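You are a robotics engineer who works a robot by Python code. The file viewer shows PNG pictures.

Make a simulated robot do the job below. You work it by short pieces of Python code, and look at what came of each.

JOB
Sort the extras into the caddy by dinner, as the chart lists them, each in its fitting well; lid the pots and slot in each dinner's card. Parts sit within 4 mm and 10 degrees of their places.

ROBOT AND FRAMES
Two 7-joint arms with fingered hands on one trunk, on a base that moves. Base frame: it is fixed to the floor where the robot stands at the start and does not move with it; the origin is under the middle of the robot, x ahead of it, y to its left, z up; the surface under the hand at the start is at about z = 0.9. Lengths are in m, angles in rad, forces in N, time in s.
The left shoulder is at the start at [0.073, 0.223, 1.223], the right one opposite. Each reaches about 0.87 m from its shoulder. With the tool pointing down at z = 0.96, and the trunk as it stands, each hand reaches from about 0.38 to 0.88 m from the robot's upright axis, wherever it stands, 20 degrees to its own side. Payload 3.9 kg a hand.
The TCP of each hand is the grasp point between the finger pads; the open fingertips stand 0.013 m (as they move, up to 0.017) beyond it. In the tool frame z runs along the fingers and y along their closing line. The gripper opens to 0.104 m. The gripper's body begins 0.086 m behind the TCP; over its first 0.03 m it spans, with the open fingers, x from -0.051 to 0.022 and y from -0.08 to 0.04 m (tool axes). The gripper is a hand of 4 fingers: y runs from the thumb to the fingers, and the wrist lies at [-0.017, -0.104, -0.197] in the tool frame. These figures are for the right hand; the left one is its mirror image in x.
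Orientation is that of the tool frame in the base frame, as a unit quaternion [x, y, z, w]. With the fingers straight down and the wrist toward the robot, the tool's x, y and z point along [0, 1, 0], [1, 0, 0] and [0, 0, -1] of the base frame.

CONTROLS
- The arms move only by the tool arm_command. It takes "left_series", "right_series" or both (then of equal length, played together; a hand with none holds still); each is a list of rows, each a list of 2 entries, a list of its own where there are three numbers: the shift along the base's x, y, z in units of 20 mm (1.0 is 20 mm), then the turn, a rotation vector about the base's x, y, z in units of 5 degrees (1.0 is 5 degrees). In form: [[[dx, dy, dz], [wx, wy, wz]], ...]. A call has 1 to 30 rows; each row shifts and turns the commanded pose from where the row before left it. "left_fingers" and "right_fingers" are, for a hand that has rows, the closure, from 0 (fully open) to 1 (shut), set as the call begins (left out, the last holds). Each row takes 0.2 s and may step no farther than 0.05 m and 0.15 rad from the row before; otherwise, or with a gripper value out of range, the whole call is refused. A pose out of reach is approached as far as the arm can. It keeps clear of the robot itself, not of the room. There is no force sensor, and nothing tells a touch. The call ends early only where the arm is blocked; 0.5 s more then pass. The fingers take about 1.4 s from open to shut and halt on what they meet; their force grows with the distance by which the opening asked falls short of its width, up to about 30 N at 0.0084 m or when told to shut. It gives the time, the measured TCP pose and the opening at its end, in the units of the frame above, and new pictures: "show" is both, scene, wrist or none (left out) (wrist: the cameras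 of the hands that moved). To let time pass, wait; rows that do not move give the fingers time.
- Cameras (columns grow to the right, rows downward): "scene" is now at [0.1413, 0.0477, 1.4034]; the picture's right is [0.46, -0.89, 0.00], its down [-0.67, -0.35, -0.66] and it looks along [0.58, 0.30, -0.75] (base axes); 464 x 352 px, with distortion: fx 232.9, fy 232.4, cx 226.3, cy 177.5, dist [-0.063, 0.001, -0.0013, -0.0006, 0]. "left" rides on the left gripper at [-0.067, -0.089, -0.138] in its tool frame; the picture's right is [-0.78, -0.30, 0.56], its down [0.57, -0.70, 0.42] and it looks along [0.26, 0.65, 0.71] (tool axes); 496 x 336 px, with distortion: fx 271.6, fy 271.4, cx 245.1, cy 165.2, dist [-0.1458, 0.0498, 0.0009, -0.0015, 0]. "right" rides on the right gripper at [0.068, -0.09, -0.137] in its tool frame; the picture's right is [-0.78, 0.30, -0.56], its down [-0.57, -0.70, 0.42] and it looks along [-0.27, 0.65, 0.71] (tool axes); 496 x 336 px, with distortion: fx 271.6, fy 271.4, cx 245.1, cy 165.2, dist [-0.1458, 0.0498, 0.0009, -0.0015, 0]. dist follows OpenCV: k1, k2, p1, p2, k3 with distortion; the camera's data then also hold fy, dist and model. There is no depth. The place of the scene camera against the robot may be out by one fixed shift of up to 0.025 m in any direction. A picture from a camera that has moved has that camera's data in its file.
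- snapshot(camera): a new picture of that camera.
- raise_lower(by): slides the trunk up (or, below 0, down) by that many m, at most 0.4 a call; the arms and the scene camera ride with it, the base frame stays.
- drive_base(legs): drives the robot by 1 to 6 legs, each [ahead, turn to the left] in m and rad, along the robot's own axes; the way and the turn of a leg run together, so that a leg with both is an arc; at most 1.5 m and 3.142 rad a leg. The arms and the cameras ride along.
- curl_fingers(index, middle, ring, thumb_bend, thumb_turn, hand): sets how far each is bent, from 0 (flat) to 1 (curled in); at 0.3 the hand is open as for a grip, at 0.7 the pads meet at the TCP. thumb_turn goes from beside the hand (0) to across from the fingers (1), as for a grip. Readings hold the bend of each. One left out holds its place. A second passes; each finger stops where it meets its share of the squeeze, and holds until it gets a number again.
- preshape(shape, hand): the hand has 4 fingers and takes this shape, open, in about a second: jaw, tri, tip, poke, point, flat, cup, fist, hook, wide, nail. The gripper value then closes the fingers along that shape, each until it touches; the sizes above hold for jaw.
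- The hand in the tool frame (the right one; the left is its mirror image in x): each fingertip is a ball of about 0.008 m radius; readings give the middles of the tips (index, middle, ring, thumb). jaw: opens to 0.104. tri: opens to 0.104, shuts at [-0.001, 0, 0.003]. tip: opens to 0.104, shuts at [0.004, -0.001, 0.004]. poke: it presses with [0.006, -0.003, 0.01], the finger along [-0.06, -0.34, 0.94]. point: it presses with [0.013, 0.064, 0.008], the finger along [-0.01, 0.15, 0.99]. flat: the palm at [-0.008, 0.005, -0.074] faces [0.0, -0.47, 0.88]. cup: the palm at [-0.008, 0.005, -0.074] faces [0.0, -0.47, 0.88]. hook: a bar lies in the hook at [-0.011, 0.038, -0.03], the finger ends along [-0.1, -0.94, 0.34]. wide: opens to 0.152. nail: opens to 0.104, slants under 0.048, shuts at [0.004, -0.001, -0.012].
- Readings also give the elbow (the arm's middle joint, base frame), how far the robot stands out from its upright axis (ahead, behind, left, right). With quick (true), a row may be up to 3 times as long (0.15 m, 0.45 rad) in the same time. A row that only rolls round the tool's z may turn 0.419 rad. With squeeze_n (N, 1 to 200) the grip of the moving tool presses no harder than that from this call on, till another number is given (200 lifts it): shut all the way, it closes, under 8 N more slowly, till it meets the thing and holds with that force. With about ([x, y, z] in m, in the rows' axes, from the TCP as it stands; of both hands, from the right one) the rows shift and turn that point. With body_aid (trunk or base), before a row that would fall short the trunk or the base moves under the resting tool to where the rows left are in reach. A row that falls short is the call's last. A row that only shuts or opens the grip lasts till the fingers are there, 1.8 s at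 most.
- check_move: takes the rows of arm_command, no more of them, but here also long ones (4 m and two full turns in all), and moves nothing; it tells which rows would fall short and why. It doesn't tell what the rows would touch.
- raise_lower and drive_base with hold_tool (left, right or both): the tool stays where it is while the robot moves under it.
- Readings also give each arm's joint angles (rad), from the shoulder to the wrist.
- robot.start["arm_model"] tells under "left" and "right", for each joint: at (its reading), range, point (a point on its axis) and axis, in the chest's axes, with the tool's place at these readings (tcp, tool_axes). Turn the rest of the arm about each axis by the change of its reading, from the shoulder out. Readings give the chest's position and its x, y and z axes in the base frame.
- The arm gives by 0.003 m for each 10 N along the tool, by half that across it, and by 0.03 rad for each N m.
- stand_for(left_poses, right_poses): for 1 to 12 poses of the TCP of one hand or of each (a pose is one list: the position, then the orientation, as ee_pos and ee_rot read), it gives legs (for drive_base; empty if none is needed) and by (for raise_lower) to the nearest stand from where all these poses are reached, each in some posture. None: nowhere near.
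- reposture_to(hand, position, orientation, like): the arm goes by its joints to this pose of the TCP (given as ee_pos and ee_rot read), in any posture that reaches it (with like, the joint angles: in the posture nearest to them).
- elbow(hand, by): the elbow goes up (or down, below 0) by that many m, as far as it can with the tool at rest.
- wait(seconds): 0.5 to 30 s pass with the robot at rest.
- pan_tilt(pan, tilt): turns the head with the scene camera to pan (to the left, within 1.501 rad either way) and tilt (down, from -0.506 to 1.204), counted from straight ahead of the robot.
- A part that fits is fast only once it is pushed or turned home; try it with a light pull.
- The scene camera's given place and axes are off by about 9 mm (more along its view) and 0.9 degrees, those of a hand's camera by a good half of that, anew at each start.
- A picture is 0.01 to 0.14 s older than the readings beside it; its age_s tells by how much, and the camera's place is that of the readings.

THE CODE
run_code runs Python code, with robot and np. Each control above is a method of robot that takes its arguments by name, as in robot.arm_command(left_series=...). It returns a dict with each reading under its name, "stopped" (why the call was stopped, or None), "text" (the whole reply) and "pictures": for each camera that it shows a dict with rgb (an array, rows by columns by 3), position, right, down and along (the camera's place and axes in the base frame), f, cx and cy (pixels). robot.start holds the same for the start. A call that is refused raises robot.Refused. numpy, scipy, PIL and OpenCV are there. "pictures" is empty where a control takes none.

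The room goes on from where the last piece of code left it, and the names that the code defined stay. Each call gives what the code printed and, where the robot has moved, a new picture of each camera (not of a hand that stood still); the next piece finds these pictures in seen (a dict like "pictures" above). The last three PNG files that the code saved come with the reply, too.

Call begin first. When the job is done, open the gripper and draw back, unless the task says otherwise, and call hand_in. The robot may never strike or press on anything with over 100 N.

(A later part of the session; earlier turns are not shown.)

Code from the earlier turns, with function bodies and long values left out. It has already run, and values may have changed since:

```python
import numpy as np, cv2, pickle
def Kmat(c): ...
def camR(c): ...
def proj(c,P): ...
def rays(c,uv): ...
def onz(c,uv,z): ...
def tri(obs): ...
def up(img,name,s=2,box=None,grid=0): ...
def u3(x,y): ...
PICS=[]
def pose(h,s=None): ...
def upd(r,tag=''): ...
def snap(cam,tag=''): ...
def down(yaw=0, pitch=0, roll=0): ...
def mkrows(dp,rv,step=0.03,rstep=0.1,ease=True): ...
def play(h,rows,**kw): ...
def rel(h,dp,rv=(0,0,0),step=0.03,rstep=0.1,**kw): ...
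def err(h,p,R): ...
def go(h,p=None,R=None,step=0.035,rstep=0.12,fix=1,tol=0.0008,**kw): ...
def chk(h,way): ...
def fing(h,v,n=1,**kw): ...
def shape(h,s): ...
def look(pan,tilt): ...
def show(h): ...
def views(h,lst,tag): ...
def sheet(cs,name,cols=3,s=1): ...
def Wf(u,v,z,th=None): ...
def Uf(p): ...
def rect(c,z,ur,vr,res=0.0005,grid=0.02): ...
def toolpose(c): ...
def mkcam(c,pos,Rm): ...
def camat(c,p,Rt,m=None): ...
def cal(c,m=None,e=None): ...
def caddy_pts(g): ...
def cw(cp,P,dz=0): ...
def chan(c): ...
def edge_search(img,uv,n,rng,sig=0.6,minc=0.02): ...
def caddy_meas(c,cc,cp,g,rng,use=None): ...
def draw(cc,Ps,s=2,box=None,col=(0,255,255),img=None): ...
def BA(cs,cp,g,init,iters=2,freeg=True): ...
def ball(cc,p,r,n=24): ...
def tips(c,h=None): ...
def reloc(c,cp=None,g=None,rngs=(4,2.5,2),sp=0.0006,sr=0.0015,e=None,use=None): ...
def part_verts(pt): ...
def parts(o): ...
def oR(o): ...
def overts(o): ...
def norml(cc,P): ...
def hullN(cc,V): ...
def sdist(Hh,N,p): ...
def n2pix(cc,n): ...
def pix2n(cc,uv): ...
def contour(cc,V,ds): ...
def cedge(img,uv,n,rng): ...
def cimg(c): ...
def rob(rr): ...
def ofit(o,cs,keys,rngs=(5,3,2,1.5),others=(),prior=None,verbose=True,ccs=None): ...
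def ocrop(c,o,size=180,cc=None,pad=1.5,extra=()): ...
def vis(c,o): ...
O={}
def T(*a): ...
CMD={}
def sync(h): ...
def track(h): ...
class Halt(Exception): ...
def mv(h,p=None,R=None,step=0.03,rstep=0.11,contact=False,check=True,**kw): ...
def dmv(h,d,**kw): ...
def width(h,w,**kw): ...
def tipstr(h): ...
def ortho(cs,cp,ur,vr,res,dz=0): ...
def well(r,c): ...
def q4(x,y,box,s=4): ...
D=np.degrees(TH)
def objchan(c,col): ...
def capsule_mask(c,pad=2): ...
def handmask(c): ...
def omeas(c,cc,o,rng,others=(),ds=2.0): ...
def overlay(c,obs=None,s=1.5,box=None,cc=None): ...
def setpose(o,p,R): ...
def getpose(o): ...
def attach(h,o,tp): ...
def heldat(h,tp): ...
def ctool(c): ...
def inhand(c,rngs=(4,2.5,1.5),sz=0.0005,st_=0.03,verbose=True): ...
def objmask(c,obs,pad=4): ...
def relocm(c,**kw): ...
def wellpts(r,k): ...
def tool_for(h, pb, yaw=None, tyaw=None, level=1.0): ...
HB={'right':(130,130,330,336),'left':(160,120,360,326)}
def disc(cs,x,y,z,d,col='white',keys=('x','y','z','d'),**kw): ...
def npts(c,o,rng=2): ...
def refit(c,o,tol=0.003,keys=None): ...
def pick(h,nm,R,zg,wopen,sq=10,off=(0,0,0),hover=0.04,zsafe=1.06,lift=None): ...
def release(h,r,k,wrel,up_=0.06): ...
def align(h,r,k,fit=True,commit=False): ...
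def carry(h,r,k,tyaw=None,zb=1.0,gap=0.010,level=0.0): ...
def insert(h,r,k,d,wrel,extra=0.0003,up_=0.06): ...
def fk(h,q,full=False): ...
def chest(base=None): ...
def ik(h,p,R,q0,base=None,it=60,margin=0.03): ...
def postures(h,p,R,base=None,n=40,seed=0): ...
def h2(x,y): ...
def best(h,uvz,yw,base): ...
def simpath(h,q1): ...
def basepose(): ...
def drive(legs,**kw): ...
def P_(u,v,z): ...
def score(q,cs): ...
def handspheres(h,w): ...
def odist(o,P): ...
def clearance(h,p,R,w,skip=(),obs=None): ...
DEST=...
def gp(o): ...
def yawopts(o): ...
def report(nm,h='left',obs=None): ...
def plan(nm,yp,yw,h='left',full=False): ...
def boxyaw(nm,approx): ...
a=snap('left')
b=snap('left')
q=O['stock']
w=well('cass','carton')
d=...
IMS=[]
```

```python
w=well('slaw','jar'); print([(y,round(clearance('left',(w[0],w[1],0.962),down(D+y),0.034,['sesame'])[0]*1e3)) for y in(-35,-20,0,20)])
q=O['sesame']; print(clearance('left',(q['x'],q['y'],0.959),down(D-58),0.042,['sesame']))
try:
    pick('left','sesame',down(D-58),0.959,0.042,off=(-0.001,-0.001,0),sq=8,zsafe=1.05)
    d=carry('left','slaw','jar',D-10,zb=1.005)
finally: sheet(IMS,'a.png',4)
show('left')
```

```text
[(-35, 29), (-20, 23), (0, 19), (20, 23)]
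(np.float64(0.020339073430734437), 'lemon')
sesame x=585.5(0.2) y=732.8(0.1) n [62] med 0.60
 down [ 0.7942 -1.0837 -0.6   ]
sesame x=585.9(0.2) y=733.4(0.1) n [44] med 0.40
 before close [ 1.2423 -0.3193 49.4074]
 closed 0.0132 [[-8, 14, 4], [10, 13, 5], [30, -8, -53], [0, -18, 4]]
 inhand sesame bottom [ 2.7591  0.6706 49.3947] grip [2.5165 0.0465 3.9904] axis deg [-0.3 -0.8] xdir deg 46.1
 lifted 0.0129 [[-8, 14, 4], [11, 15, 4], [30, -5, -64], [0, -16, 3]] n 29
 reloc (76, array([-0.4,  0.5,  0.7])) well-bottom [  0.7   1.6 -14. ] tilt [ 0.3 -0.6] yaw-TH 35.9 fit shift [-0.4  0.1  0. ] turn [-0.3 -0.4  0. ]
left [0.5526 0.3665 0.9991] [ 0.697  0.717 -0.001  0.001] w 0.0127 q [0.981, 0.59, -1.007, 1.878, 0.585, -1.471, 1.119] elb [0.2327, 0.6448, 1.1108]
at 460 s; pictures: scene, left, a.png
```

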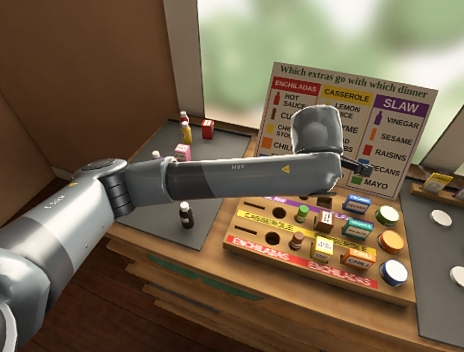

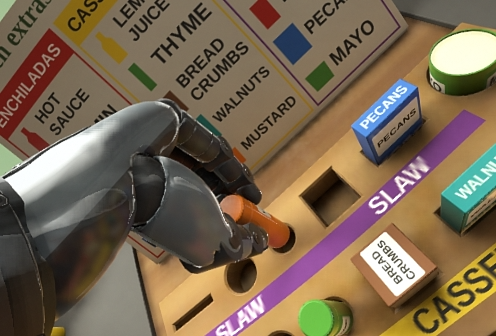

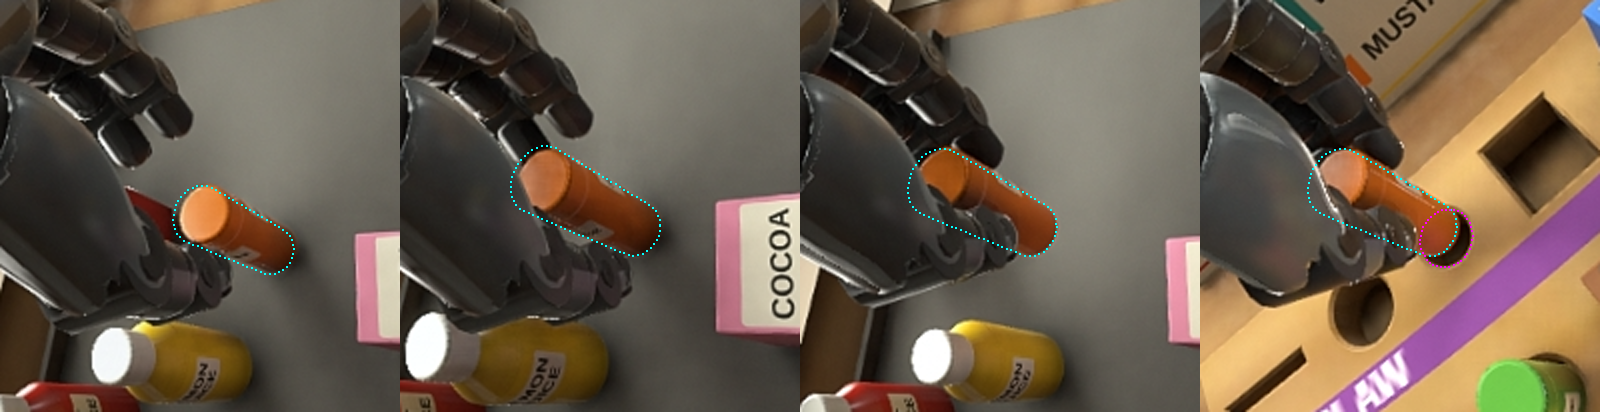

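```python
IMS=[]
try: insert('left','slaw','jar',d,0.033)
finally: sheet(IMS,'a.png',4)
w=well('slaw','carton'); print(clearance('left',(w[0],w[1],0.957),down(D),0.044,['raisins'])); report('raisins')
mv('left',np.r_[CMD['left'][0][:2],1.06]); mv('left',P_(0.66,0.52,1.06),down(D))
try:
    pick('left','raisins',down(boxyaw('raisins',8)),0.953,0.054,off=(-0.001,0,0),sq=8,zsafe=1.05,lift=1.0)
    mv('left',np.r_[CMD['left'][0][:2],1.052]); mv('left',P_(0.66,0.52,1.052))
    d=carry('left','slaw','carton',D,zb=1.005)
finally: sheet(IMS,'b.png',4)
show('left')
```

```text
reloc (73, array([0.1, 1. , 0.1])) well-bottom [-0.3 -0.6 -7.3] tilt [ 0.3 -0.5] yaw-TH 35.9 fit shift [-0.4 -0.2  0. ] turn [-0.3 -0.5  0. ]
 reloc (68, array([-0.7,  0.5,  0.2])) well-bottom [-0.6 -0.1  3.1] tilt [ 0.3 -0.6] yaw-TH 35.9 fit shift [ 1.6 -1.  -0. ] turn [ 0.3  0.4 -0. ]
 entered [ 0.7255 -0.9141 -0.0801]
 reloc (55, array([-0.4, -0.2, -0.5])) well-bottom [ 0.1 -0.6 21.9] tilt [ 0.3 -0.7] yaw-TH 35.8 
 seated [-0.1745 -0.6141  0.6549] [0.5532 0.3694 0.9624]
(np.float64(0.009476401882584237), 'crumbs')
raisins [0.8   0.598] -81:23hot 8:36lem 98:10hot
raisins x=659.6(0.1) y=749.1(0.1) yaw=20.5(0.5) n [75] med 0.54
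 down [-0.3008 -0.4111  0.4   ]
raisins x=660.1(0.1) y=748.4(0.1) yaw=20.8(0.5) n [54] med 0.37
 before close [ 0.4445  0.1937 44.3435]
 closed 0.0289 [[-9, 20, 4], [11, 21, 4], [30, -7, -56], [0, -26, 3]]
 inhand raisins bottom [ 0.8833 -2.1152 44.3354] grip [ 0.2988 -1.1181  4.0108] axis deg [-0.8  1.4] xdir deg -0.5
 lifted 0.028 [[-9, 20, 4], [11, 21, 4], [30, -5, -64], [0, -26, 3]] n 51
 reloc (49, array([-0.5,  0. ,  1. ])) well-bottom [  0.3  -1.1 -13. ] tilt [0.5 1.8] yaw-TH 0.1 fit shift [-0.1 -0.3  0. ] turn [ 0.  -0.4 -1.5]
left [0.5673 0.3193 0.9916] [ 0.627  0.779 -0.002 -0.002] w 0.028 q [1.08, 0.41, -1.089, 1.712, 0.525, -1.58, 1.342] elb [0.2616, 0.5953, 1.1175]
at 488 s; pictures: scene, left, a.png, b.png
```

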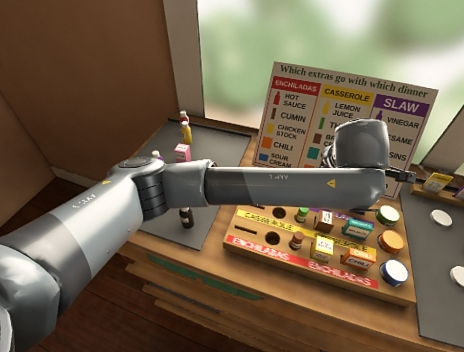

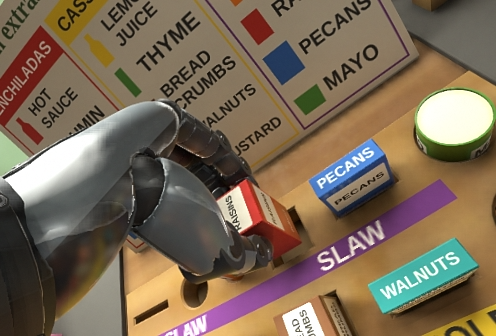

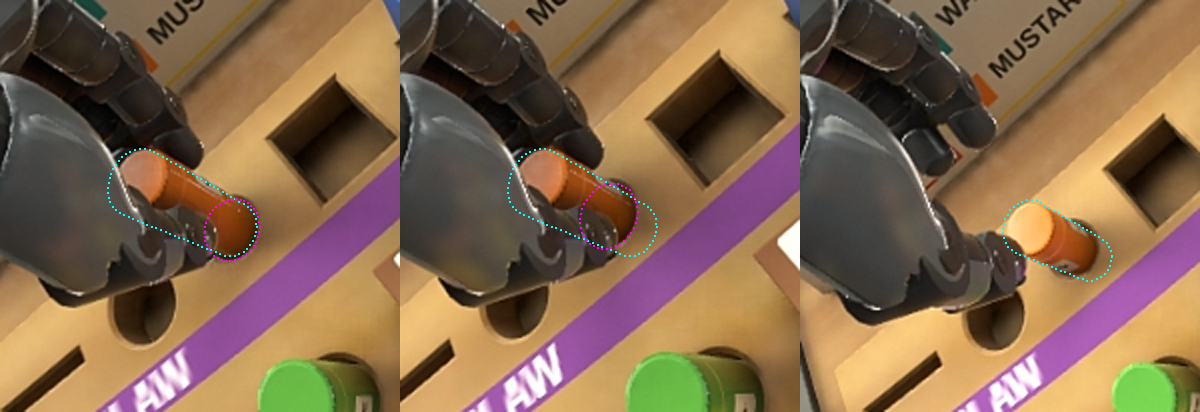

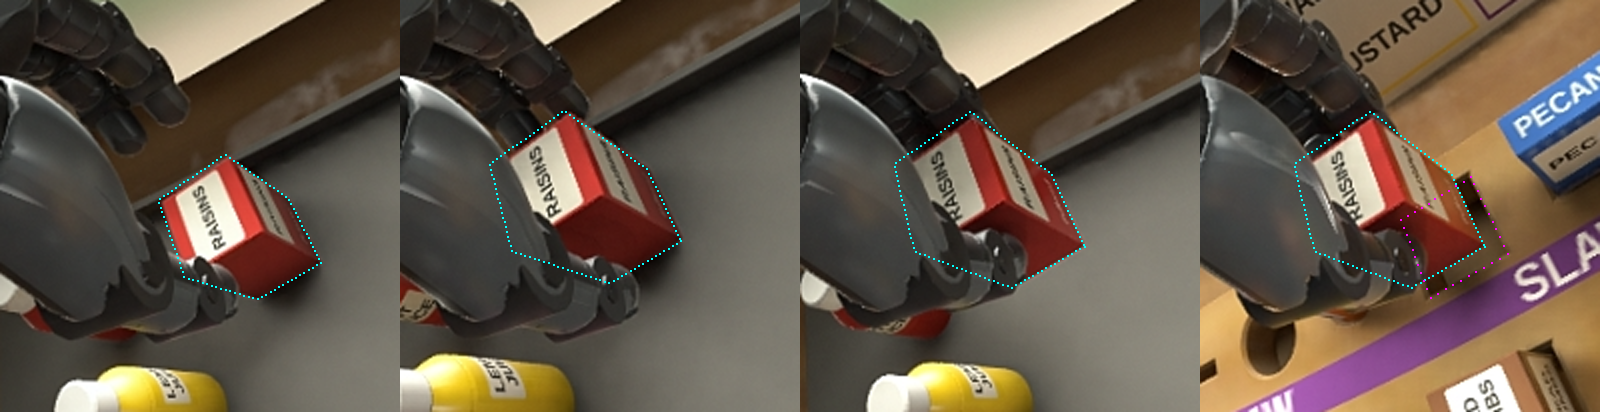

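```python
IMS=[]
try: insert('left','slaw','carton',d,0.044)
finally: sheet(IMS,'a.png',4)
mv('left',np.r_[CMD['left'][0][:2],1.07]); mv('left',P_(0.64,0.55,1.07),down(D))
for nm in('hot','lemon','vinegar'):
    report(nm); w=well(*DEST[nm]); print('  well',[(y,round(clearance('left',(w[0],w[1],0.960),down(D+y),0.041,[nm])[0]*1e3)) for y in(-45,-35,-20,-10,0,20,35)])
for a_ in(('hot',-15,-10),('hot',-15,0),('hot',-20,-10)): plan(*a_)
```

```text
reloc (41, array([-0.4, -0.4,  0.3])) well-bottom [ 0.   0.6 -6.7] tilt [0.5 1.8] yaw-TH 0.0 fit shift [-0.7 -0.3  0. ] turn [ 0.3 -1.  -0.7]
 reloc (40, array([-0.2, -0.1,  0.7])) well-bottom [-0.3  0.3  4.1] tilt [0.4 1.7] yaw-TH 0.0 fit shift [ 0.5 -0.2 -0. ] turn [ 0.1  0.3 -0.3]
 entered [0.4105 0.7766 0.2708]
 reloc (29, array([ 0. , -0.4,  0.1])) well-bottom [-0.4  0.8 24.5] tilt [0.4 1.6] yaw-TH -0.0 
 seated [ 0.5105  0.1766 -0.5942] [0.5671 0.3178 0.9553]
hot [0.797 0.685] -90:20lem -75:28lem -60:37lem -45:40lem -30:31lem -15:22lem 0:13lem 15:6lem 30:2lem 45:4lem 60:11lem 75:19lem 90:25lem 105:19lem 120:15lem
  well [(-45, 6), (-35, 12), (-20, 19), (-10, 21), (0, 27), (20, 28), (35, 20)]
lemon [0.744 0.651] -90:25hot -75:19hot -60:15hot -45:13hot -30:7hot -15:2hot 0:1hot 15:-7hot 30:-5hot 45:-7hot 60:0hot 75:9hot 90:20hot 105:28hot 120:37hot
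  well [(-45, 5), (-35, 11), (-20, 18), (-10, 21), (0, 26), (20, 28), (35, 19)]
vinegar [0.585 0.661] -90:21coc -75:17coc -60:6coc -45:-1coc -30:3coc -15:0coc 0:9coc 15:21coc 30:30coc 45:38coc 60:46coc 75:46coc 90:37coc 105:28coc 120:18coc
  well [(-45, 5), (-35, 11), (-20, 19), (-10, 24), (0, 29), (20, 28), (35, 19)]
hot -15 -10 every row is in reach
hot -15 0 every row is in reach
hot -20 -10 left hand would fall short: row 2 (row 2: the arm is stretched; short by 0.011 m and 0.0 rad; another posture of the arm reaches the last pose; with body_aid the robot lo
at 499 s; pictures: scene, left, a.png
```

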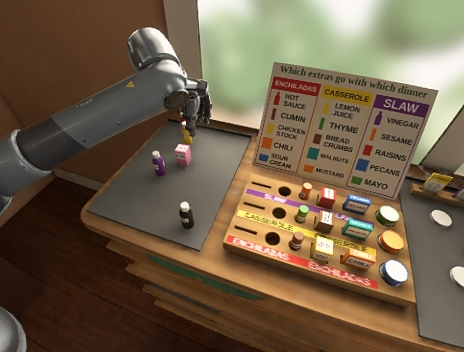

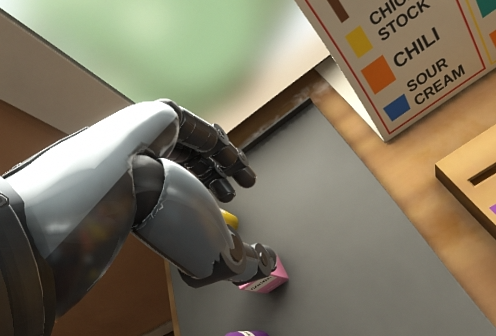

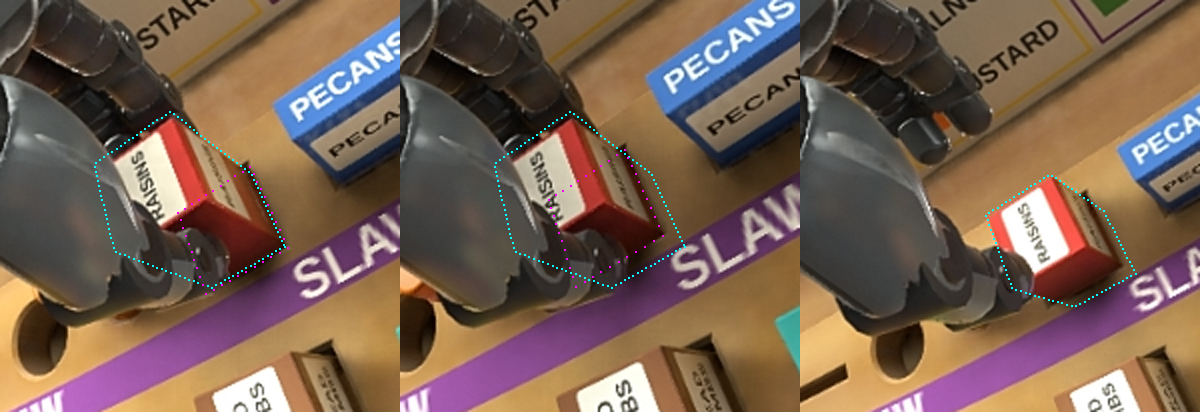

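```python
drive([[0.022,0]])
for nm in('hot','lemon','vinegar'): O[nm].update(hb=0.057,d=0.0292,dc=0.0185,hc=0.068)
ofit(O['hot'],[PICS[i] for i in(106,107,128,129)],['x','y','hb'],(2,1.5),others=O.values())
ofit(O['lemon'],[PICS[i] for i in(106,107,108,128,129)],['x','y','hb'],(2,1.5),others=O.values())
try:
    pick('left','hot',down(D-20),0.957,0.050,off=(-0.001,-0.001,0),sq=10,zsafe=1.05,hover=0.05)
finally: sheet(IMS,'a.png',4)
show('left')
```

```text
base u,v,head [0.0532 0.2626 0.0065] None
hot x=640.3(0.1) y=834.3(0.1) hb=57.0(20.0) n [57, 51, 67, 56] med 0.48
lemon x=594.6(0.1) y=790.0(0.0) hb=57.0(20.0) n [67, 56, 42, 74, 47] med 0.66
hot x=640.4(0.1) y=835.0(0.1) n [70] med 0.24
 down [ 0.445  -0.4919  0.7   ]
hot x=639.4(0.1) y=834.0(0.1) n [44] med 0.18
 before close [ 0.9697 -0.5277 48.9052]
 closed 0.0208 [[-8, 16, 4], [11, 18, 4], [30, -8, -57], [1, -22, 3]]
 inhand hot bottom [ 3.2761 -1.5089 48.8265] grip [ 1.2514 -0.4367  3.9761] axis deg [-2.6  1.4] xdir deg 8.2
 lifted 0.0205 [[-7, 17, 6], [12, 18, 3], [30, -4, -66], [-1, -22, 2]] n 41
left [0.6393 0.8323 1.0067] [0.7558 0.6548 0.001  0.002 ] w 0.0205 q [1.012, 0.883, -0.522, 0.885, 1.281, -1.134, -0.36] elb [0.2191, 0.7161, 1.172]
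at 511 s; pictures: scene, right, left, a.png
```

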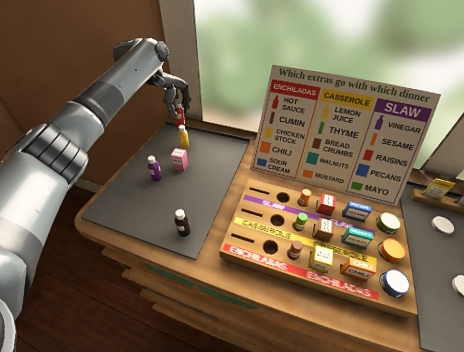

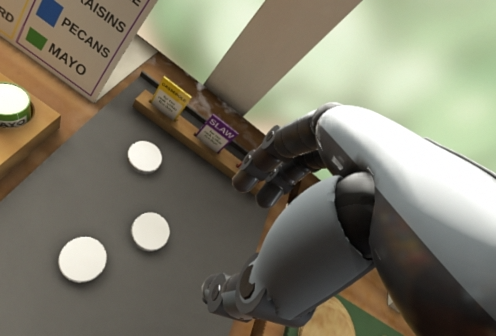

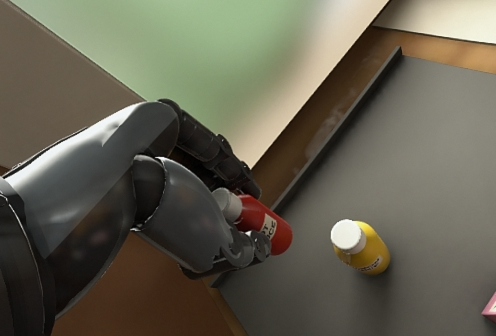

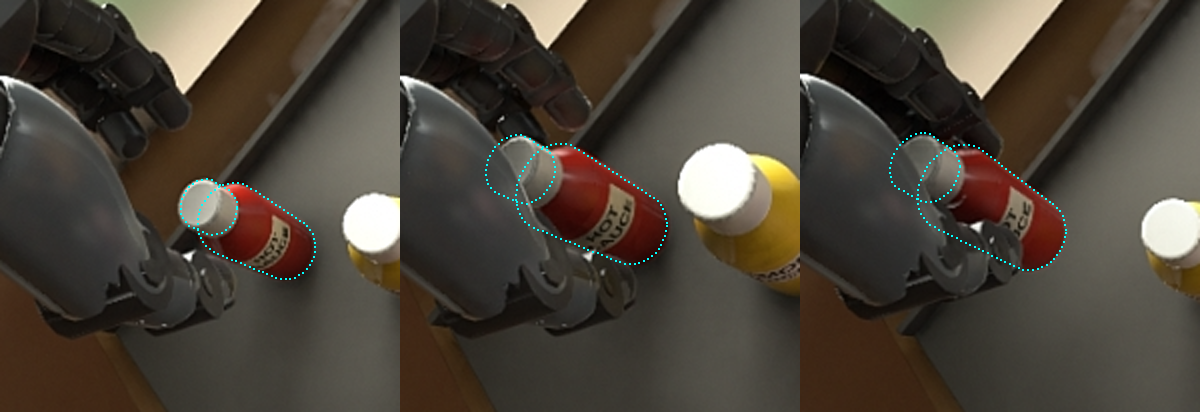

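```python
IMS=[]
mv('left',np.r_[CMD['left'][0][:2],1.06]); mv('left',P_(0.68,0.52,1.06),down(D-5))
drive([[-0.06,0]])
c=snap('left'); inhand(c); IMS.append(overlay(c,[O['hot']],2,HB['left']))
try: d=carry('left','ench','bottle',D,zb=1.005,level=1.0)
finally: sheet(IMS,'a.png',4)
show('left')
```

```text
base u,v,head [-0.0072  0.2601  0.0045] None
 inhand hot bottom [ 3.3612 -1.3641 48.842 ] grip [ 1.6841 -0.5147  3.9724] axis deg [-2.1  1.1] xdir deg 8.2
 reloc (71, array([ 0.1, -0.8, -0.9])) well-bottom [ -0.5  -0.1 -12.7] tilt [0.3 0.1] yaw-TH 8.2 fit shift [ 0.4  0.1 -0. ] turn [-0.1  0.4  0. ]
left [0.3991 0.3895 0.9966] [ 0.6297  0.7766 -0.002   0.018 ] w 0.0209 q [0.778, 0.777, -1.012, 2.337, 0.443, -1.7, 1.41] elb [0.1369, 0.6852, 1.0874]
at 519 s; pictures: scene, right, left, a.png
```

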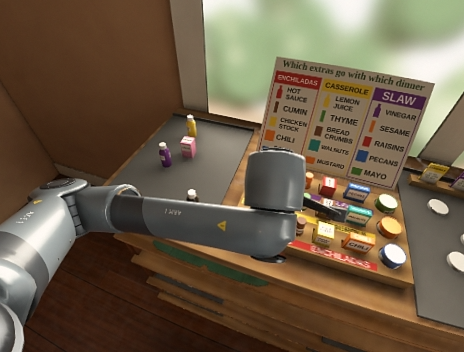

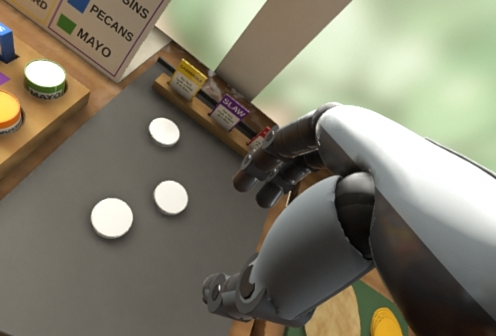

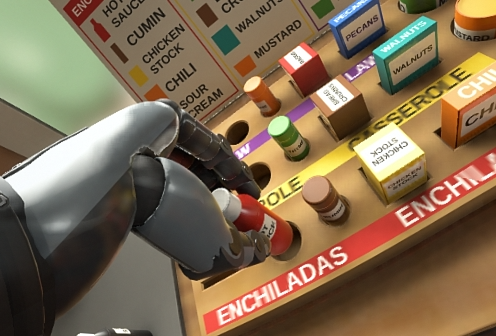

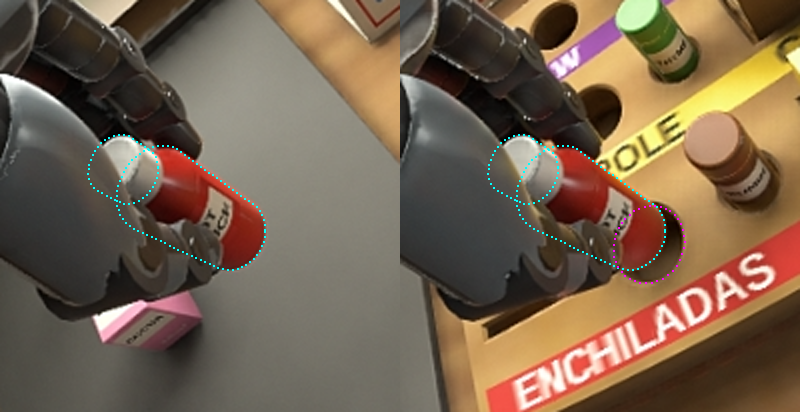

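```python
IMS=[]
try: insert('left','ench','bottle',d,0.041,up_=0.065)
finally: sheet(IMS,'a.png',4)
mv('left',np.r_[CMD['left'][0][:2],1.07]); mv('left',P_(0.60,0.52,1.07),down(D))
drive([[0.03,0]])
report('lemon'); plan('lemon',10,0)
try:
    pick('left','lemon',down(D+10),0.957,0.050,off=(-0.001,-0.001,0),sq=10,zsafe=1.05,hover=0.05)
    d=carry('left','cass','bottle',D,zb=1.01,level=1.0)
finally: sheet(IMS,'b.png',4)
show('left')
```

```text
reloc (67, array([-0.5, -0.5, -0.6])) well-bottom [-0.4 -0.6 -6.7] tilt [0.2 0.1] yaw-TH 8.2 fit shift [ 0.5 -0.1 -0. ] turn [0.2 0.8 0. ]
 reloc (60, array([-0.5,  0.5, -0.2])) well-bottom [0.2 0.8 4.3] tilt [0.3 0.1] yaw-TH 8.2 fit shift [ 0.4 -0.2 -0. ] turn [0.1 0.2 0. ]
 entered [ 0.4705 -2.0934  0.2655]
 reloc (51, array([ 0. , -0.1,  0.1])) well-bottom [-0.1  0.6 22.7] tilt [0.3 0. ] yaw-TH 8.2 
 seated [1.0705 0.2066 0.0005] [0.3988 0.3882 0.9608]
base u,v,head [0.0272 0.2589 0.0085] None
lemon [0.744 0.651] -90:54coc -75:64coc -60:64coc -45:54coc -30:45coc -15:36coc 0:31coc 15:30coc 30:32coc 45:37coc 60:45coc 75:52coc 90:47coc 105:45coc 120:41coc
lemon 10 0 every row is in reach
lemon x=593.5(0.1) y=790.0(0.1) n [64] med 0.41
 down [-1.3244  0.1134 -1.2   ]
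lemon x=593.1(0.1) y=789.7(0.1) n [35] med 0.29
 before close [ 1.2341  0.671  48.0096]
 closed 0.0237 [[-9, 20, 4], [10, 20, 4], [30, -8, -57], [1, -20, 3]]
 inhand lemon bottom [ 0.4832  0.4579 48.0296] grip [1.0795 0.1861 4.0207] axis deg [ 0.8 -0.4] xdir deg -21.9
 lifted 0.0229 [[-9, 20, 4], [10, 20, 4], [29, -5, -64], [1, -20, 3]] n 34
 reloc (53, array([-0.9,  0.2, -1.2])) well-bottom [  1.2  -0.7 -12. ] tilt [0.3 0. ] yaw-TH -21.7 fit shift [-0.3  0.3 -0. ] turn [ 0.1  0.3 -0. ]
left [0.4709 0.4039 0.9959] [ 0.6292  0.7772  0.003  -0.011 ] w 0.0221 q [0.831, 0.707, -0.976, 2.173, 0.49, -1.696, 1.309] elb [0.1833, 0.6728, 1.0913]
at 547 s; pictures: scene, right, left, a.png, b.png
```

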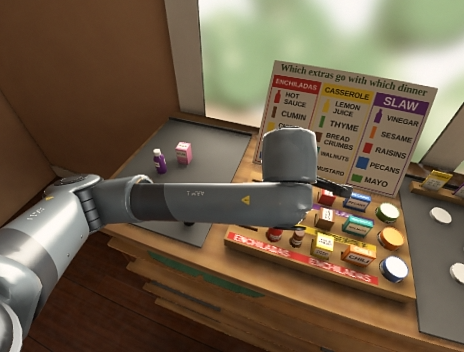

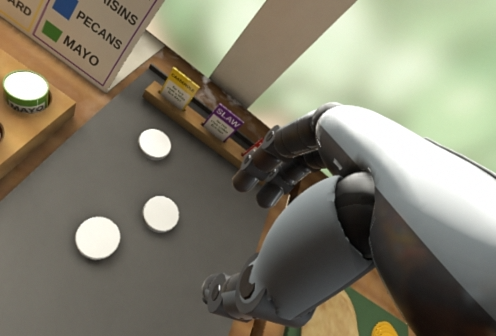

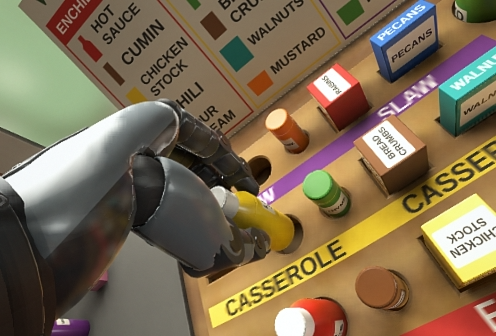

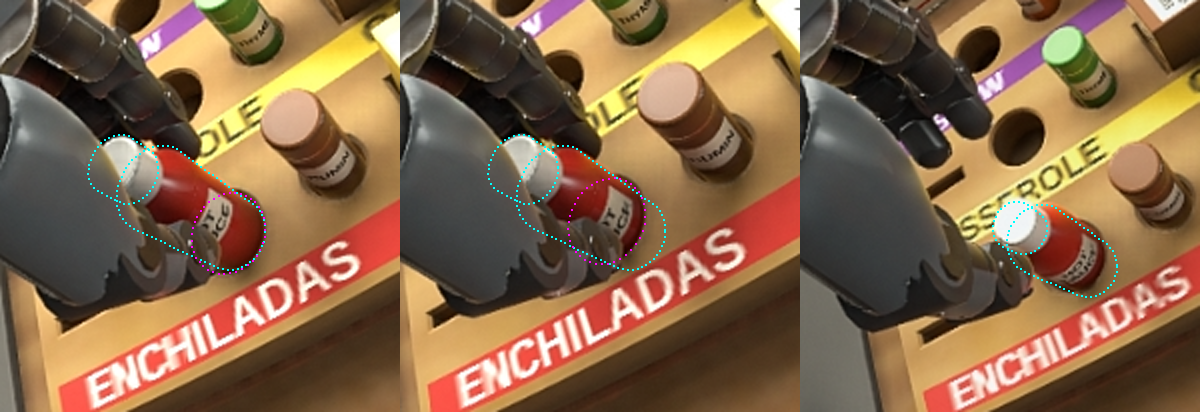

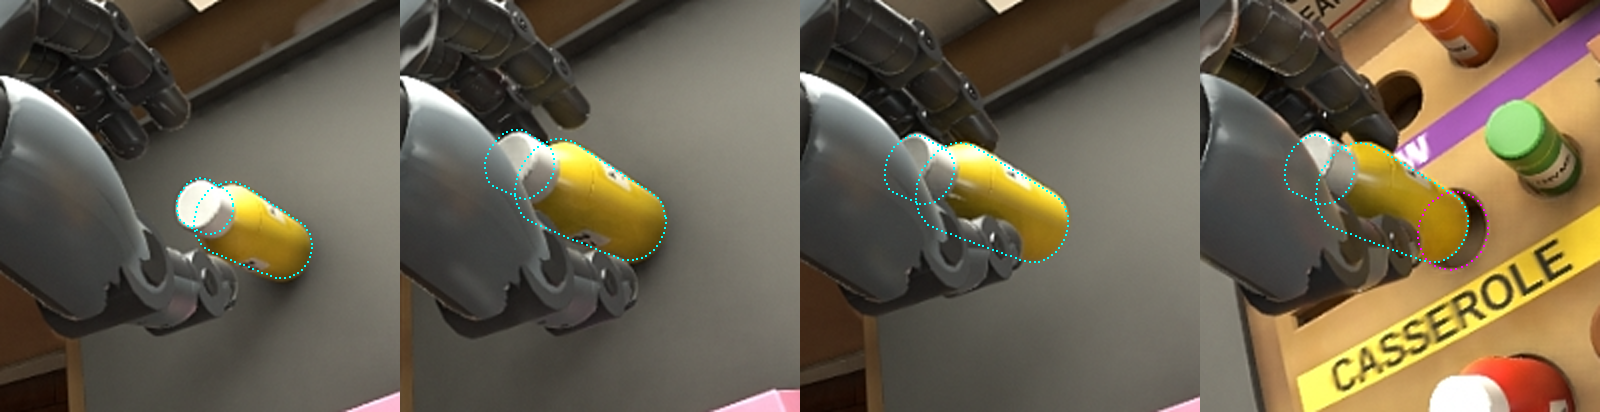

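```python
IMS=[]
try: insert('left','cass','bottle',d,0.041,up_=0.065)
finally: sheet(IMS,'a.png',4)
mv('left',np.r_[CMD['left'][0][:2],1.07]); mv('left',P_(0.60,0.52,1.07),down(D))
plan('vinegar',40,0)
try:
    pick('left','vinegar',down(D+40),0.957,0.050,off=(-0.001,-0.001,0),sq=10,zsafe=1.05,hover=0.05)
    d=carry('left','slaw','bottle',D,zb=1.01,level=1.0)
finally: sheet(IMS,'b.png',4)
show('left')
```

```text
reloc (44, array([ 0.7,  0.1, -0.2])) well-bottom [-0.1  0.7 -6. ] tilt [0.3 0.1] yaw-TH -21.7 fit shift [-0.4  0.4 -0. ] turn [-0.2 -0.  -0. ]
 reloc (44, array([ 0.2,  0.1, -0.7])) well-bottom [-0.3 -0.1  3.8] tilt [0.3 0.1] yaw-TH -21.7 fit shift [-1.2  0.7 -0. ] turn [-0.2 -0.4 -0. ]
 entered [-0.5408  0.6466  0.8126]
 reloc (38, array([-0.6, -0.1, -1.3])) well-bottom [ 0.  -0.3 22.8] tilt [0.3 0.1] yaw-TH -21.6 
 seated [-0.5408  0.9466  0.8476] [0.4718 0.4036 0.9607]
vinegar 40 0 every row is in reach
vinegar x=436.5(0.1) y=767.2(0.1) n [62] med 0.47
 down [ 0.4478 -0.2881 -0.1   ]
vinegar x=437.5(0.1) y=766.3(0.1) n [37] med 0.26
 before close [ 1.1346  0.6766 48.4864]
 closed 0.02 [[-8, 19, 4], [11, 18, 5], [30, -7, -55], [0, -21, 3]]
 inhand vinegar bottom [ 0.6443  0.4565 48.4732] grip [0.696  0.6634 3.9885] axis deg [0.1 0.3] xdir deg -51.5
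 lifted 0.0209 [[-8, 19, 4], [11, 18, 4], [30, -5, -65], [0, -21, 3]] n 36
 reloc (35, array([ 0.3,  0.5, -0.2])) well-bottom [ -0.3  -0.1 -11.8] tilt [-0.1 -0.1] yaw-TH -51.3 fit shift [-0.3 -0.4 -0. ] turn [ 0.4 -0.  -0. ]
left [0.5421 0.4192 0.9959] [0.6292 0.7772 0.002  0.001 ] w 0.021 q [0.906, 0.649, -0.939, 1.918, 0.527, -1.553, 1.197] elb [0.204, 0.6623, 1.098]
at 574 s; pictures: scene, left, a.png, b.png
```

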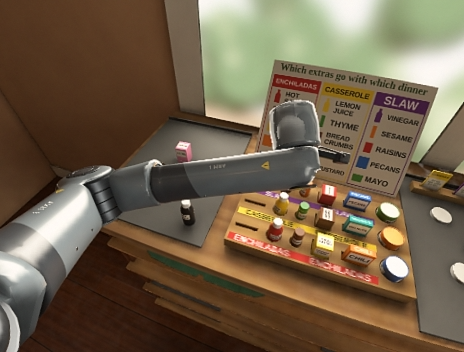

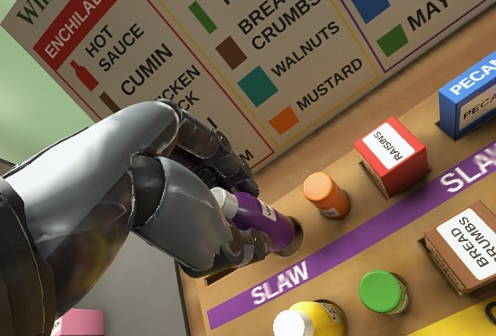

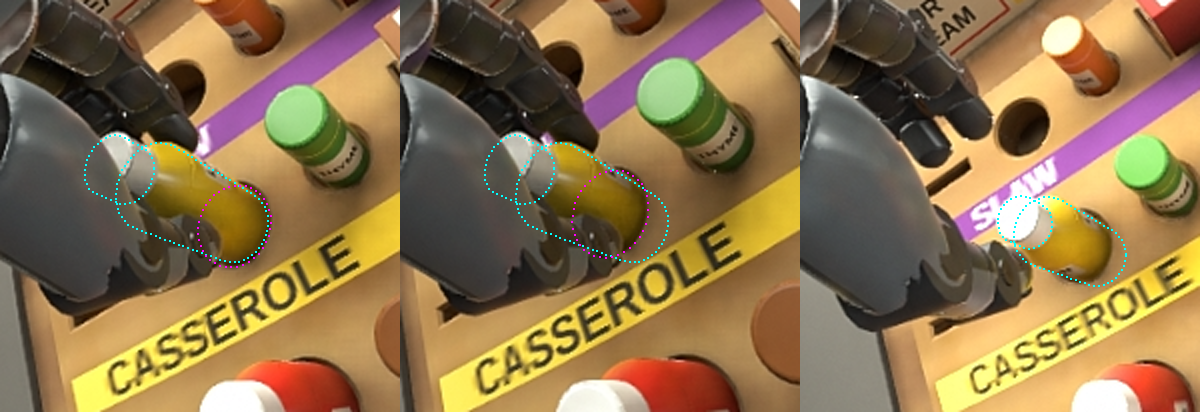

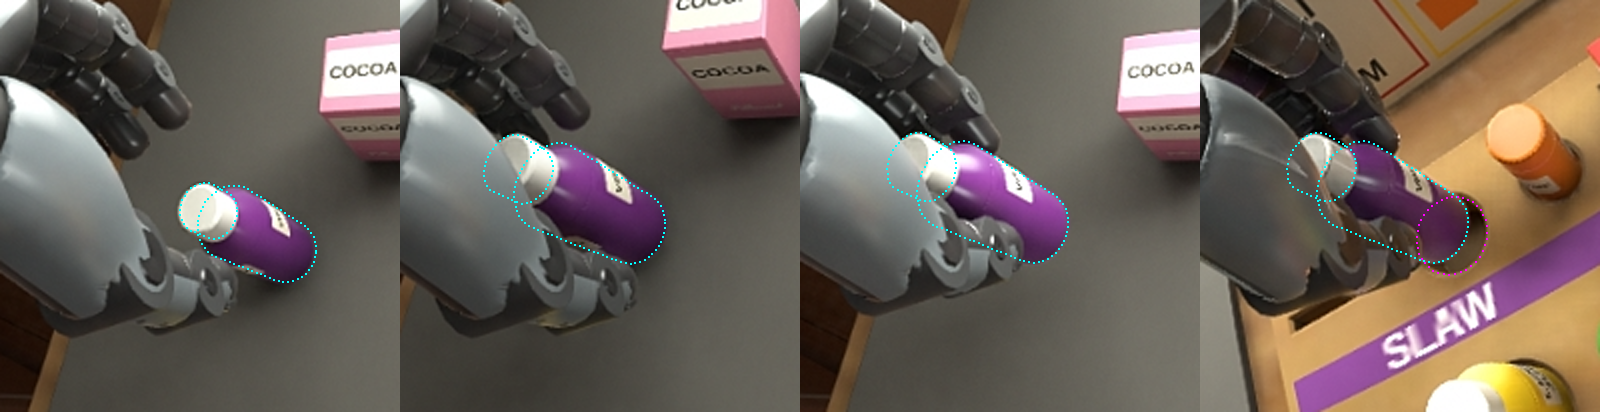

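```python
IMS=[]
try: insert('left','slaw','bottle',d,0.041,up_=0.065)
finally: sheet(IMS,'a.png',4)
mv('left',np.r_[CMD['left'][0][:2],1.08])
SV=[]
for (u,v,z),R in (((0.58,0.32,1.09),down(D,-15)),((0.56,0.22,1.09),down(D-10,-15)),((0.56,0.40,1.08),down(D-25,-10)),((0.52,0.30,1.08),down(D-10,0)),((0.60,0.42,1.08),down(D-5,-10))):
    try: mv('left',P_(u,v,z),R)
    except Halt as e: print((u,v),str(e)[:150]); continue
    SV.append(snap('left','chk')); print(SV[-1]['id'],relocm(SV[-1],sp=0.001,sr=0.002))
mv('left',P_(0.58,0.60,1.12),down(D))
sheet(SV,'b.png',3)
```

```text
reloc (30, array([-0.2,  0.6, -0.4])) well-bottom [ 0.2 -0.4 -6.3] tilt [-0.  -0.1] yaw-TH -51.2 fit shift [-0.8  0.  -0. ] turn [ 0.2 -0.4 -0. ]
 reloc (27, array([ 0.2, -0.1, -0.8])) well-bottom [0.4 0.2 5.2] tilt [ 0.  -0.1] yaw-TH -51.3 fit shift [-0.7  0.4 -0. ] turn [-0.2 -0.4 -0. ]
 entered [-0.2599  0.0635 -0.514 ]
 reloc (23, array([-0.3,  0.3, -1.2])) well-bottom [-0.1 -0.  23.3] tilt [-0.  -0.1] yaw-TH -51.3 
 seated [ 0.1401  0.1635 -0.379 ] [0.5425 0.4188 0.9609]
204 (93, 0.14531159742809696, array([ 0.2588,  1.5621,  0.3157,  1.3074, -0.2177,  0.5022]))
205 (75, 0.14588538370200688, array([ 0.2228, -0.4823, -0.4154, -0.1717, -0.2845,  1.6899]))
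206 (102, 0.14997055904355686, array([ 0.1495, -0.8882,  0.034 , -0.1274, -0.4103,  0.4208]))
207 (70, 0.15056681457370472, array([-0.3385, -0.217 , -0.2977, -0.0197, -0.1161,  0.7405]))
208 (71, 0.1790224264936852, array([ 0.1188, -0.9502, -0.6129, -0.2218, -0.0422,  0.7481]))
at 592 s; pictures: scene, left, a.png, b.png
```

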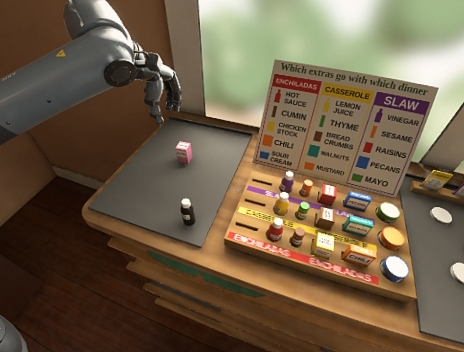

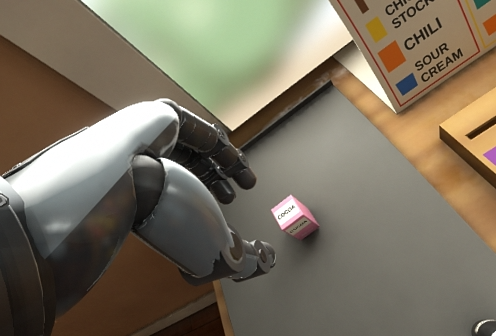

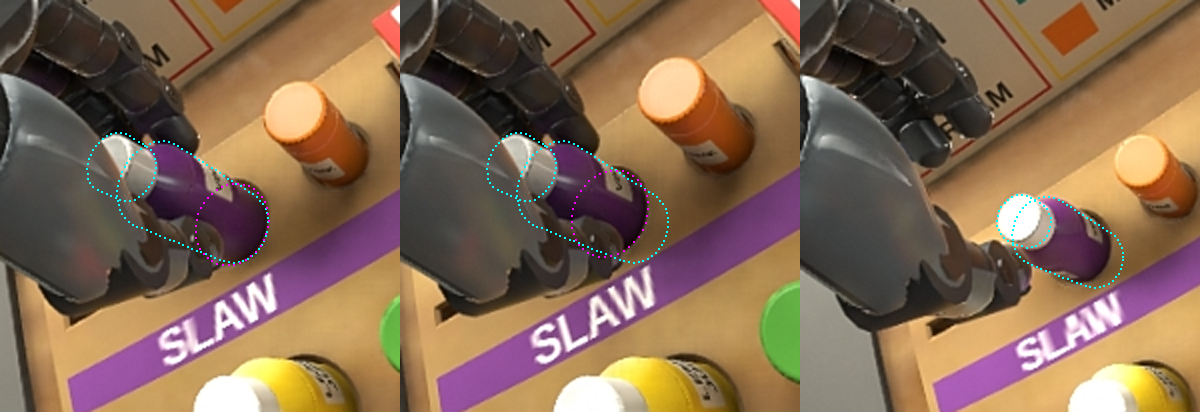

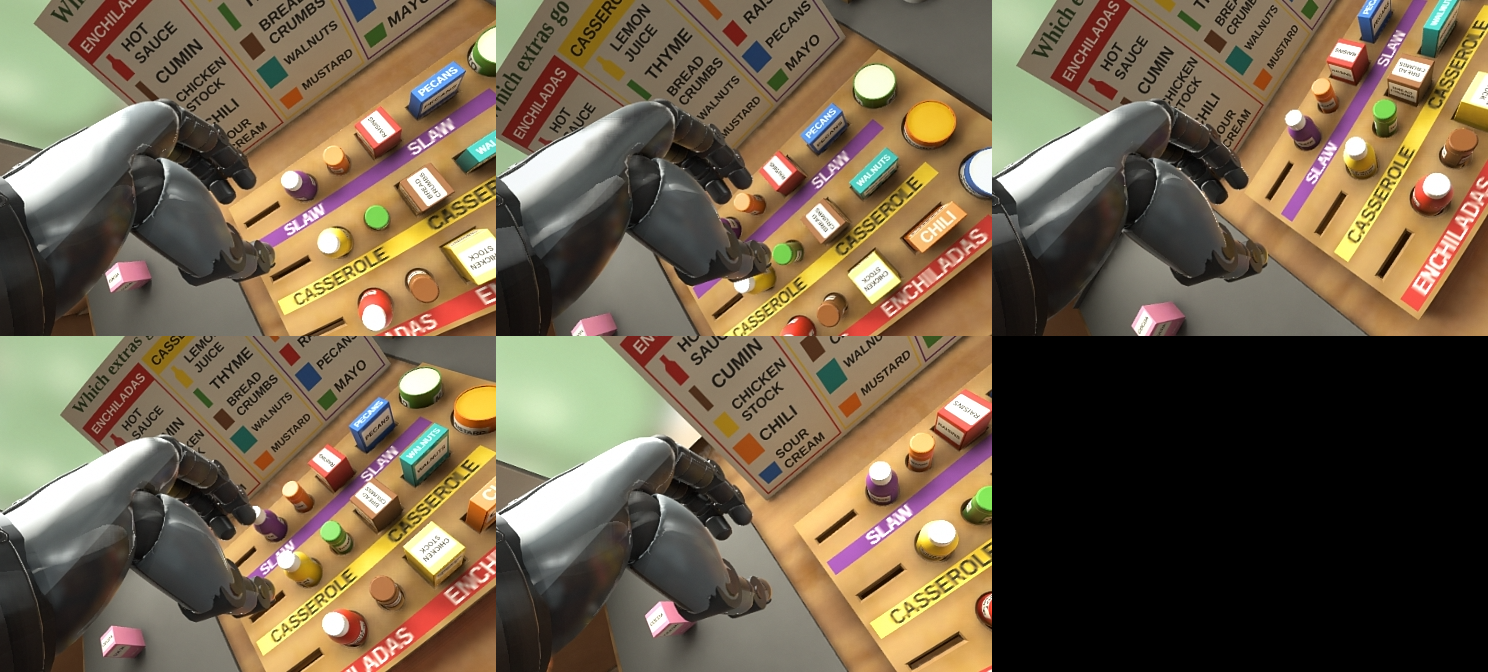

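```python
for k in('lidA','lidB','lidC'): O[k].update(col='white',h=1e-4)
LD=[]
for (u,v,z),R in (((0.56,-0.19,1.02),down(D,0)),((0.58,-0.20,0.975),down(D+5,18)),((0.68,-0.17,1.03),down(D,-8))):
    try: mv('right',P_(u,v,z),R)
    except Halt as e: print((u,v),str(e)[:150]); continue
    LD.append(snap('right','lids')); show('right')
for k in('lidA','lidB','lidC'):
    q=O[k]; ofit(q,[c for c in LD+[PICS[i] for i in(25,26,41,42)] if vis(c,q)>0.9],['x','y','z','d'],(3,2,1.5))
ims=[ocrop(c,O[k],370,pad=1.35) for k in('lidA','lidB','lidC') for c in LD]; sheet([i for i in ims if i is not None],'a.png',4)
```

```text
right [ 0.5841 -0.0718  1.0209] [0.6309 0.7759 0.     0.002 ] w 0.0555 q [0.684, 1.979, -0.977, 2.075, 1.415, -0.579, 0.6] elb [0.1586, -0.2019, 1.3271]
right [ 0.6068 -0.0768  0.9754] [0.587 0.794 0.126 0.095] w 0.0557 q [-0.634, 2.372, -0.044, 1.948, 2.323, 0.284, -0.099] elb [0.2202, -0.1327, 1.3885]
(0.68, -0.17) right hand would fall short: row 6 (row 6: joint 1, 2 at its end (1 is at the shoulder); short by 0.004 m and 0.017 rad; another posture of the arm re
lidA x=695.4(0.1) y=28.2(0.1) z=916.0(0.2) d=50.4(0.1) n [65, 67, 61, 82, 59] med 0.32
lidB x=619.2(0.1) y=-54.8(0.0) z=915.6(0.1) d=50.9(0.1) n [80, 97, 68, 93, 73, 71] med 0.39
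lidC x=538.8(0.1) y=-19.5(0.1) z=916.1(0.2) d=50.6(0.1) n [119, 85, 96, 101] med 0.57
at 597 s; pictures: scene, right, a.png
```

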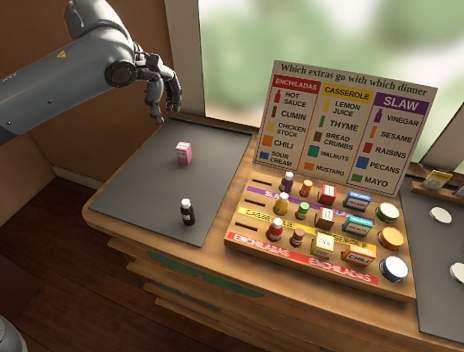

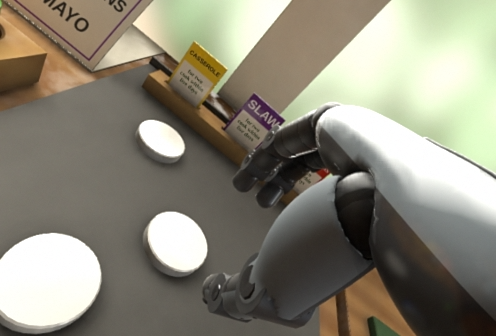

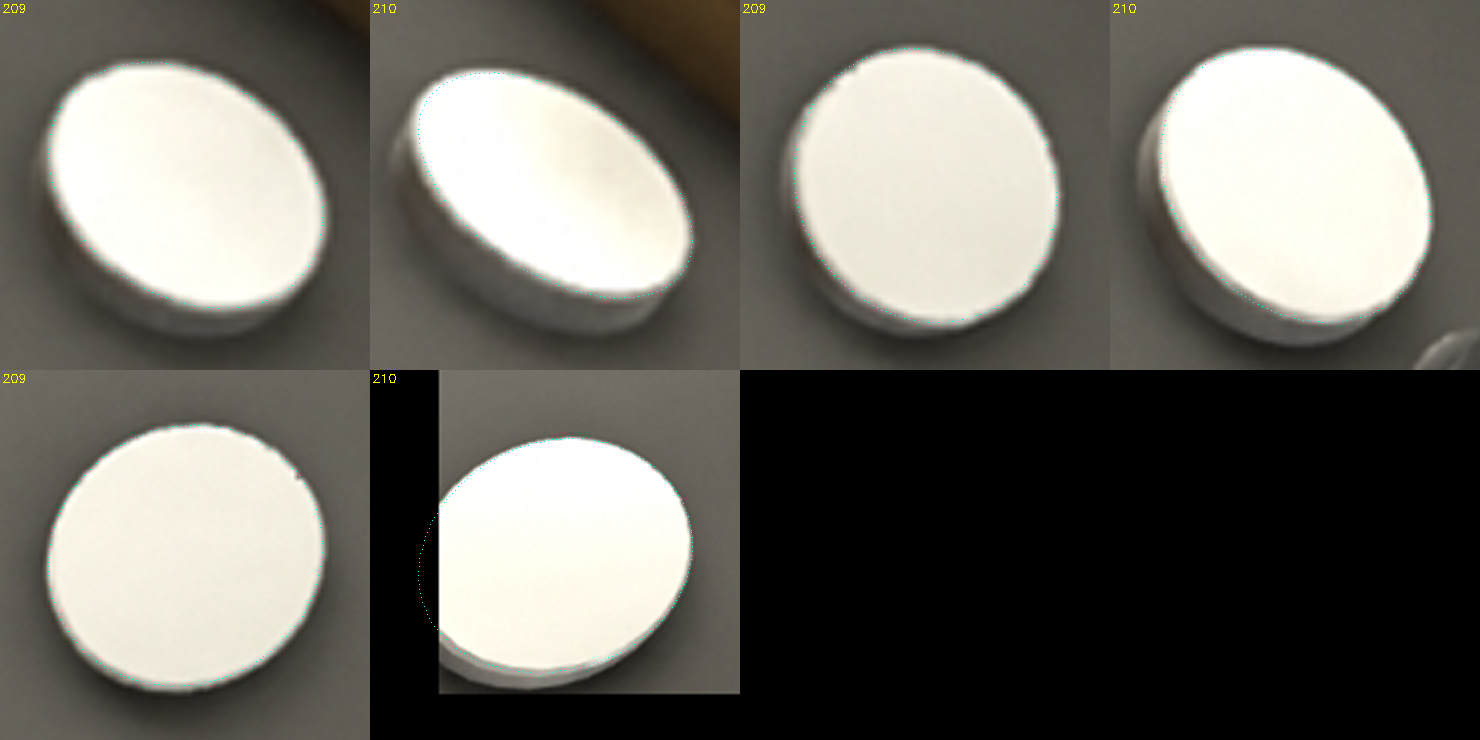

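```python
mv('right',P_(0.60,-0.15,1.06),down(D-10)); show('right')
upd(robot.elbow(hand='right',by=-0.15)); show('right')
drive([[-0.04,0]])
for r_,nm in(('ench','sour'),('cass','mustard'),('slaw','mayo')):
    w=well(r_,'pot'); print(nm,[(y,round(c*1e3),n[:3]) for y in(-90,-75,-60,-45,-30,-15,0,15,30) for c,n in [clearance('right',(w[0],w[1],0.960),down(D+y),0.062,[nm])]])
for k,r_ in(('lidC','ench'),('lidB','cass'),('lidA','slaw')):
    q=O[k]; w=well(r_,'pot')
    for y in(-60,-45,-30):
        print(k,y,chk('right',[((q['x'],q['y'],1.0),down(D+y)),((q['x'],q['y'],0.918),down(D+y)),((q['x'],q['y'],1.02),down(D+y)),((w[0],w[1],1.02),down(D+y)),((w[0],w[1],0.95),down(D+y))])['text'].split('\n')[0][:120])
```

```text
Traceback (most recent call last):
  File "code75", line 1, in <module>
    mv('right',P_(0.60,-0.15,1.06),down(D-10)); show('right')
    ~~^^^^^^^^^^^^^^^^^^^^^^^^^^^^^^^^^^^^^^^^
Halt: right hand would fall short: row 3, 4, 5 (row 3: joint 2, 5 at its end (1 is at the shoulder); short by 0.024 m and 0.105 rad; another posture of the arm reaches the last pose; with body_aid the robot looks for a place from which the rows are in reach)
right fingertips at the last pose, as now bent (base frame): [[0.653, -0.012, 1.056], [0.654, -0.033, 1.056], [0.611, -0.053, 1.114], [0.58, -0.024, 1.057]]
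at 597 s; pictures: scene
```

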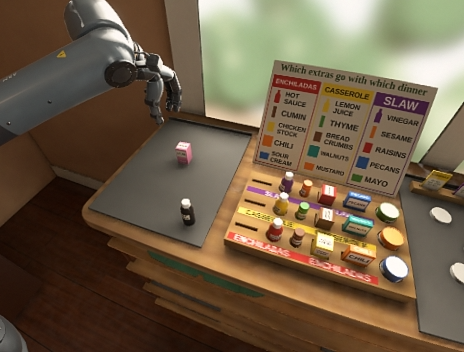

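```python
mv('right',np.r_[CMD['right'][0][:2],1.08]); show('right')
for i in range(2):
    upd(robot.elbow(hand='right',by=-0.1)); show('right')
for m,q,el in postures('right',P_(0.60,-0.15,1.10),down(D-10))[:8]: print('  %.2f'%m,q.round(2),el.round(2))
```

```text
right [ 0.6059 -0.0755  1.0798] [0.5878 0.7937 0.125  0.094 ] w 0.0557 q [-0.037, 2.377, -0.391, 2.046, 2.231, 0.023, 0.019] elb [0.1616, -0.139, 1.422]
right [ 0.606  -0.0754  1.0799] [0.5882 0.7933 0.126  0.094 ] w 0.0557 q [-0.037, 2.377, -0.389, 2.044, 2.231, 0.024, 0.017] elb [0.1616, -0.139, 1.422]
right [ 0.606  -0.0754  1.0798] [0.5882 0.7933 0.126  0.094 ] w 0.0557 q [-0.038, 2.377, -0.389, 2.044, 2.231, 0.024, 0.017] elb [0.1616, -0.139, 1.422]
  0.52 [ 0.38  1.63 -0.26  2.    1.23 -1.15  0.79] [ 0.21 -0.21  1.25]
  0.51 [ 0.4   1.66 -0.3   2.    1.25 -1.12  0.8 ] [ 0.2  -0.21  1.26]
  0.50 [ 0.57  1.76 -0.52  2.01  1.31 -1.03  0.83] [ 0.2  -0.2   1.29]
  0.48 [ 0.85  1.82 -0.84  2.03  1.33 -0.97  0.85] [ 0.2 -0.2  1.3]
  0.37 [ 2.15 -0.03  2.19  1.66 -1.41 -1.07 -1.08] [0.32 0.23 1.36]
  0.34 [ 2.17 -0.01  2.22  1.66 -1.43 -1.04 -1.09] [0.31 0.22 1.37]
  0.27 [ 0.49  1.63 -0.3   1.63 -1.72  1.13 -2.74] [ 0.21 -0.2   1.25]
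  0.27 [ 2.2   1.83 -2.3   2.04  1.32 -0.85  0.88] [ 0.2  -0.19  1.34]
at 600 s; pictures: scene, right
```

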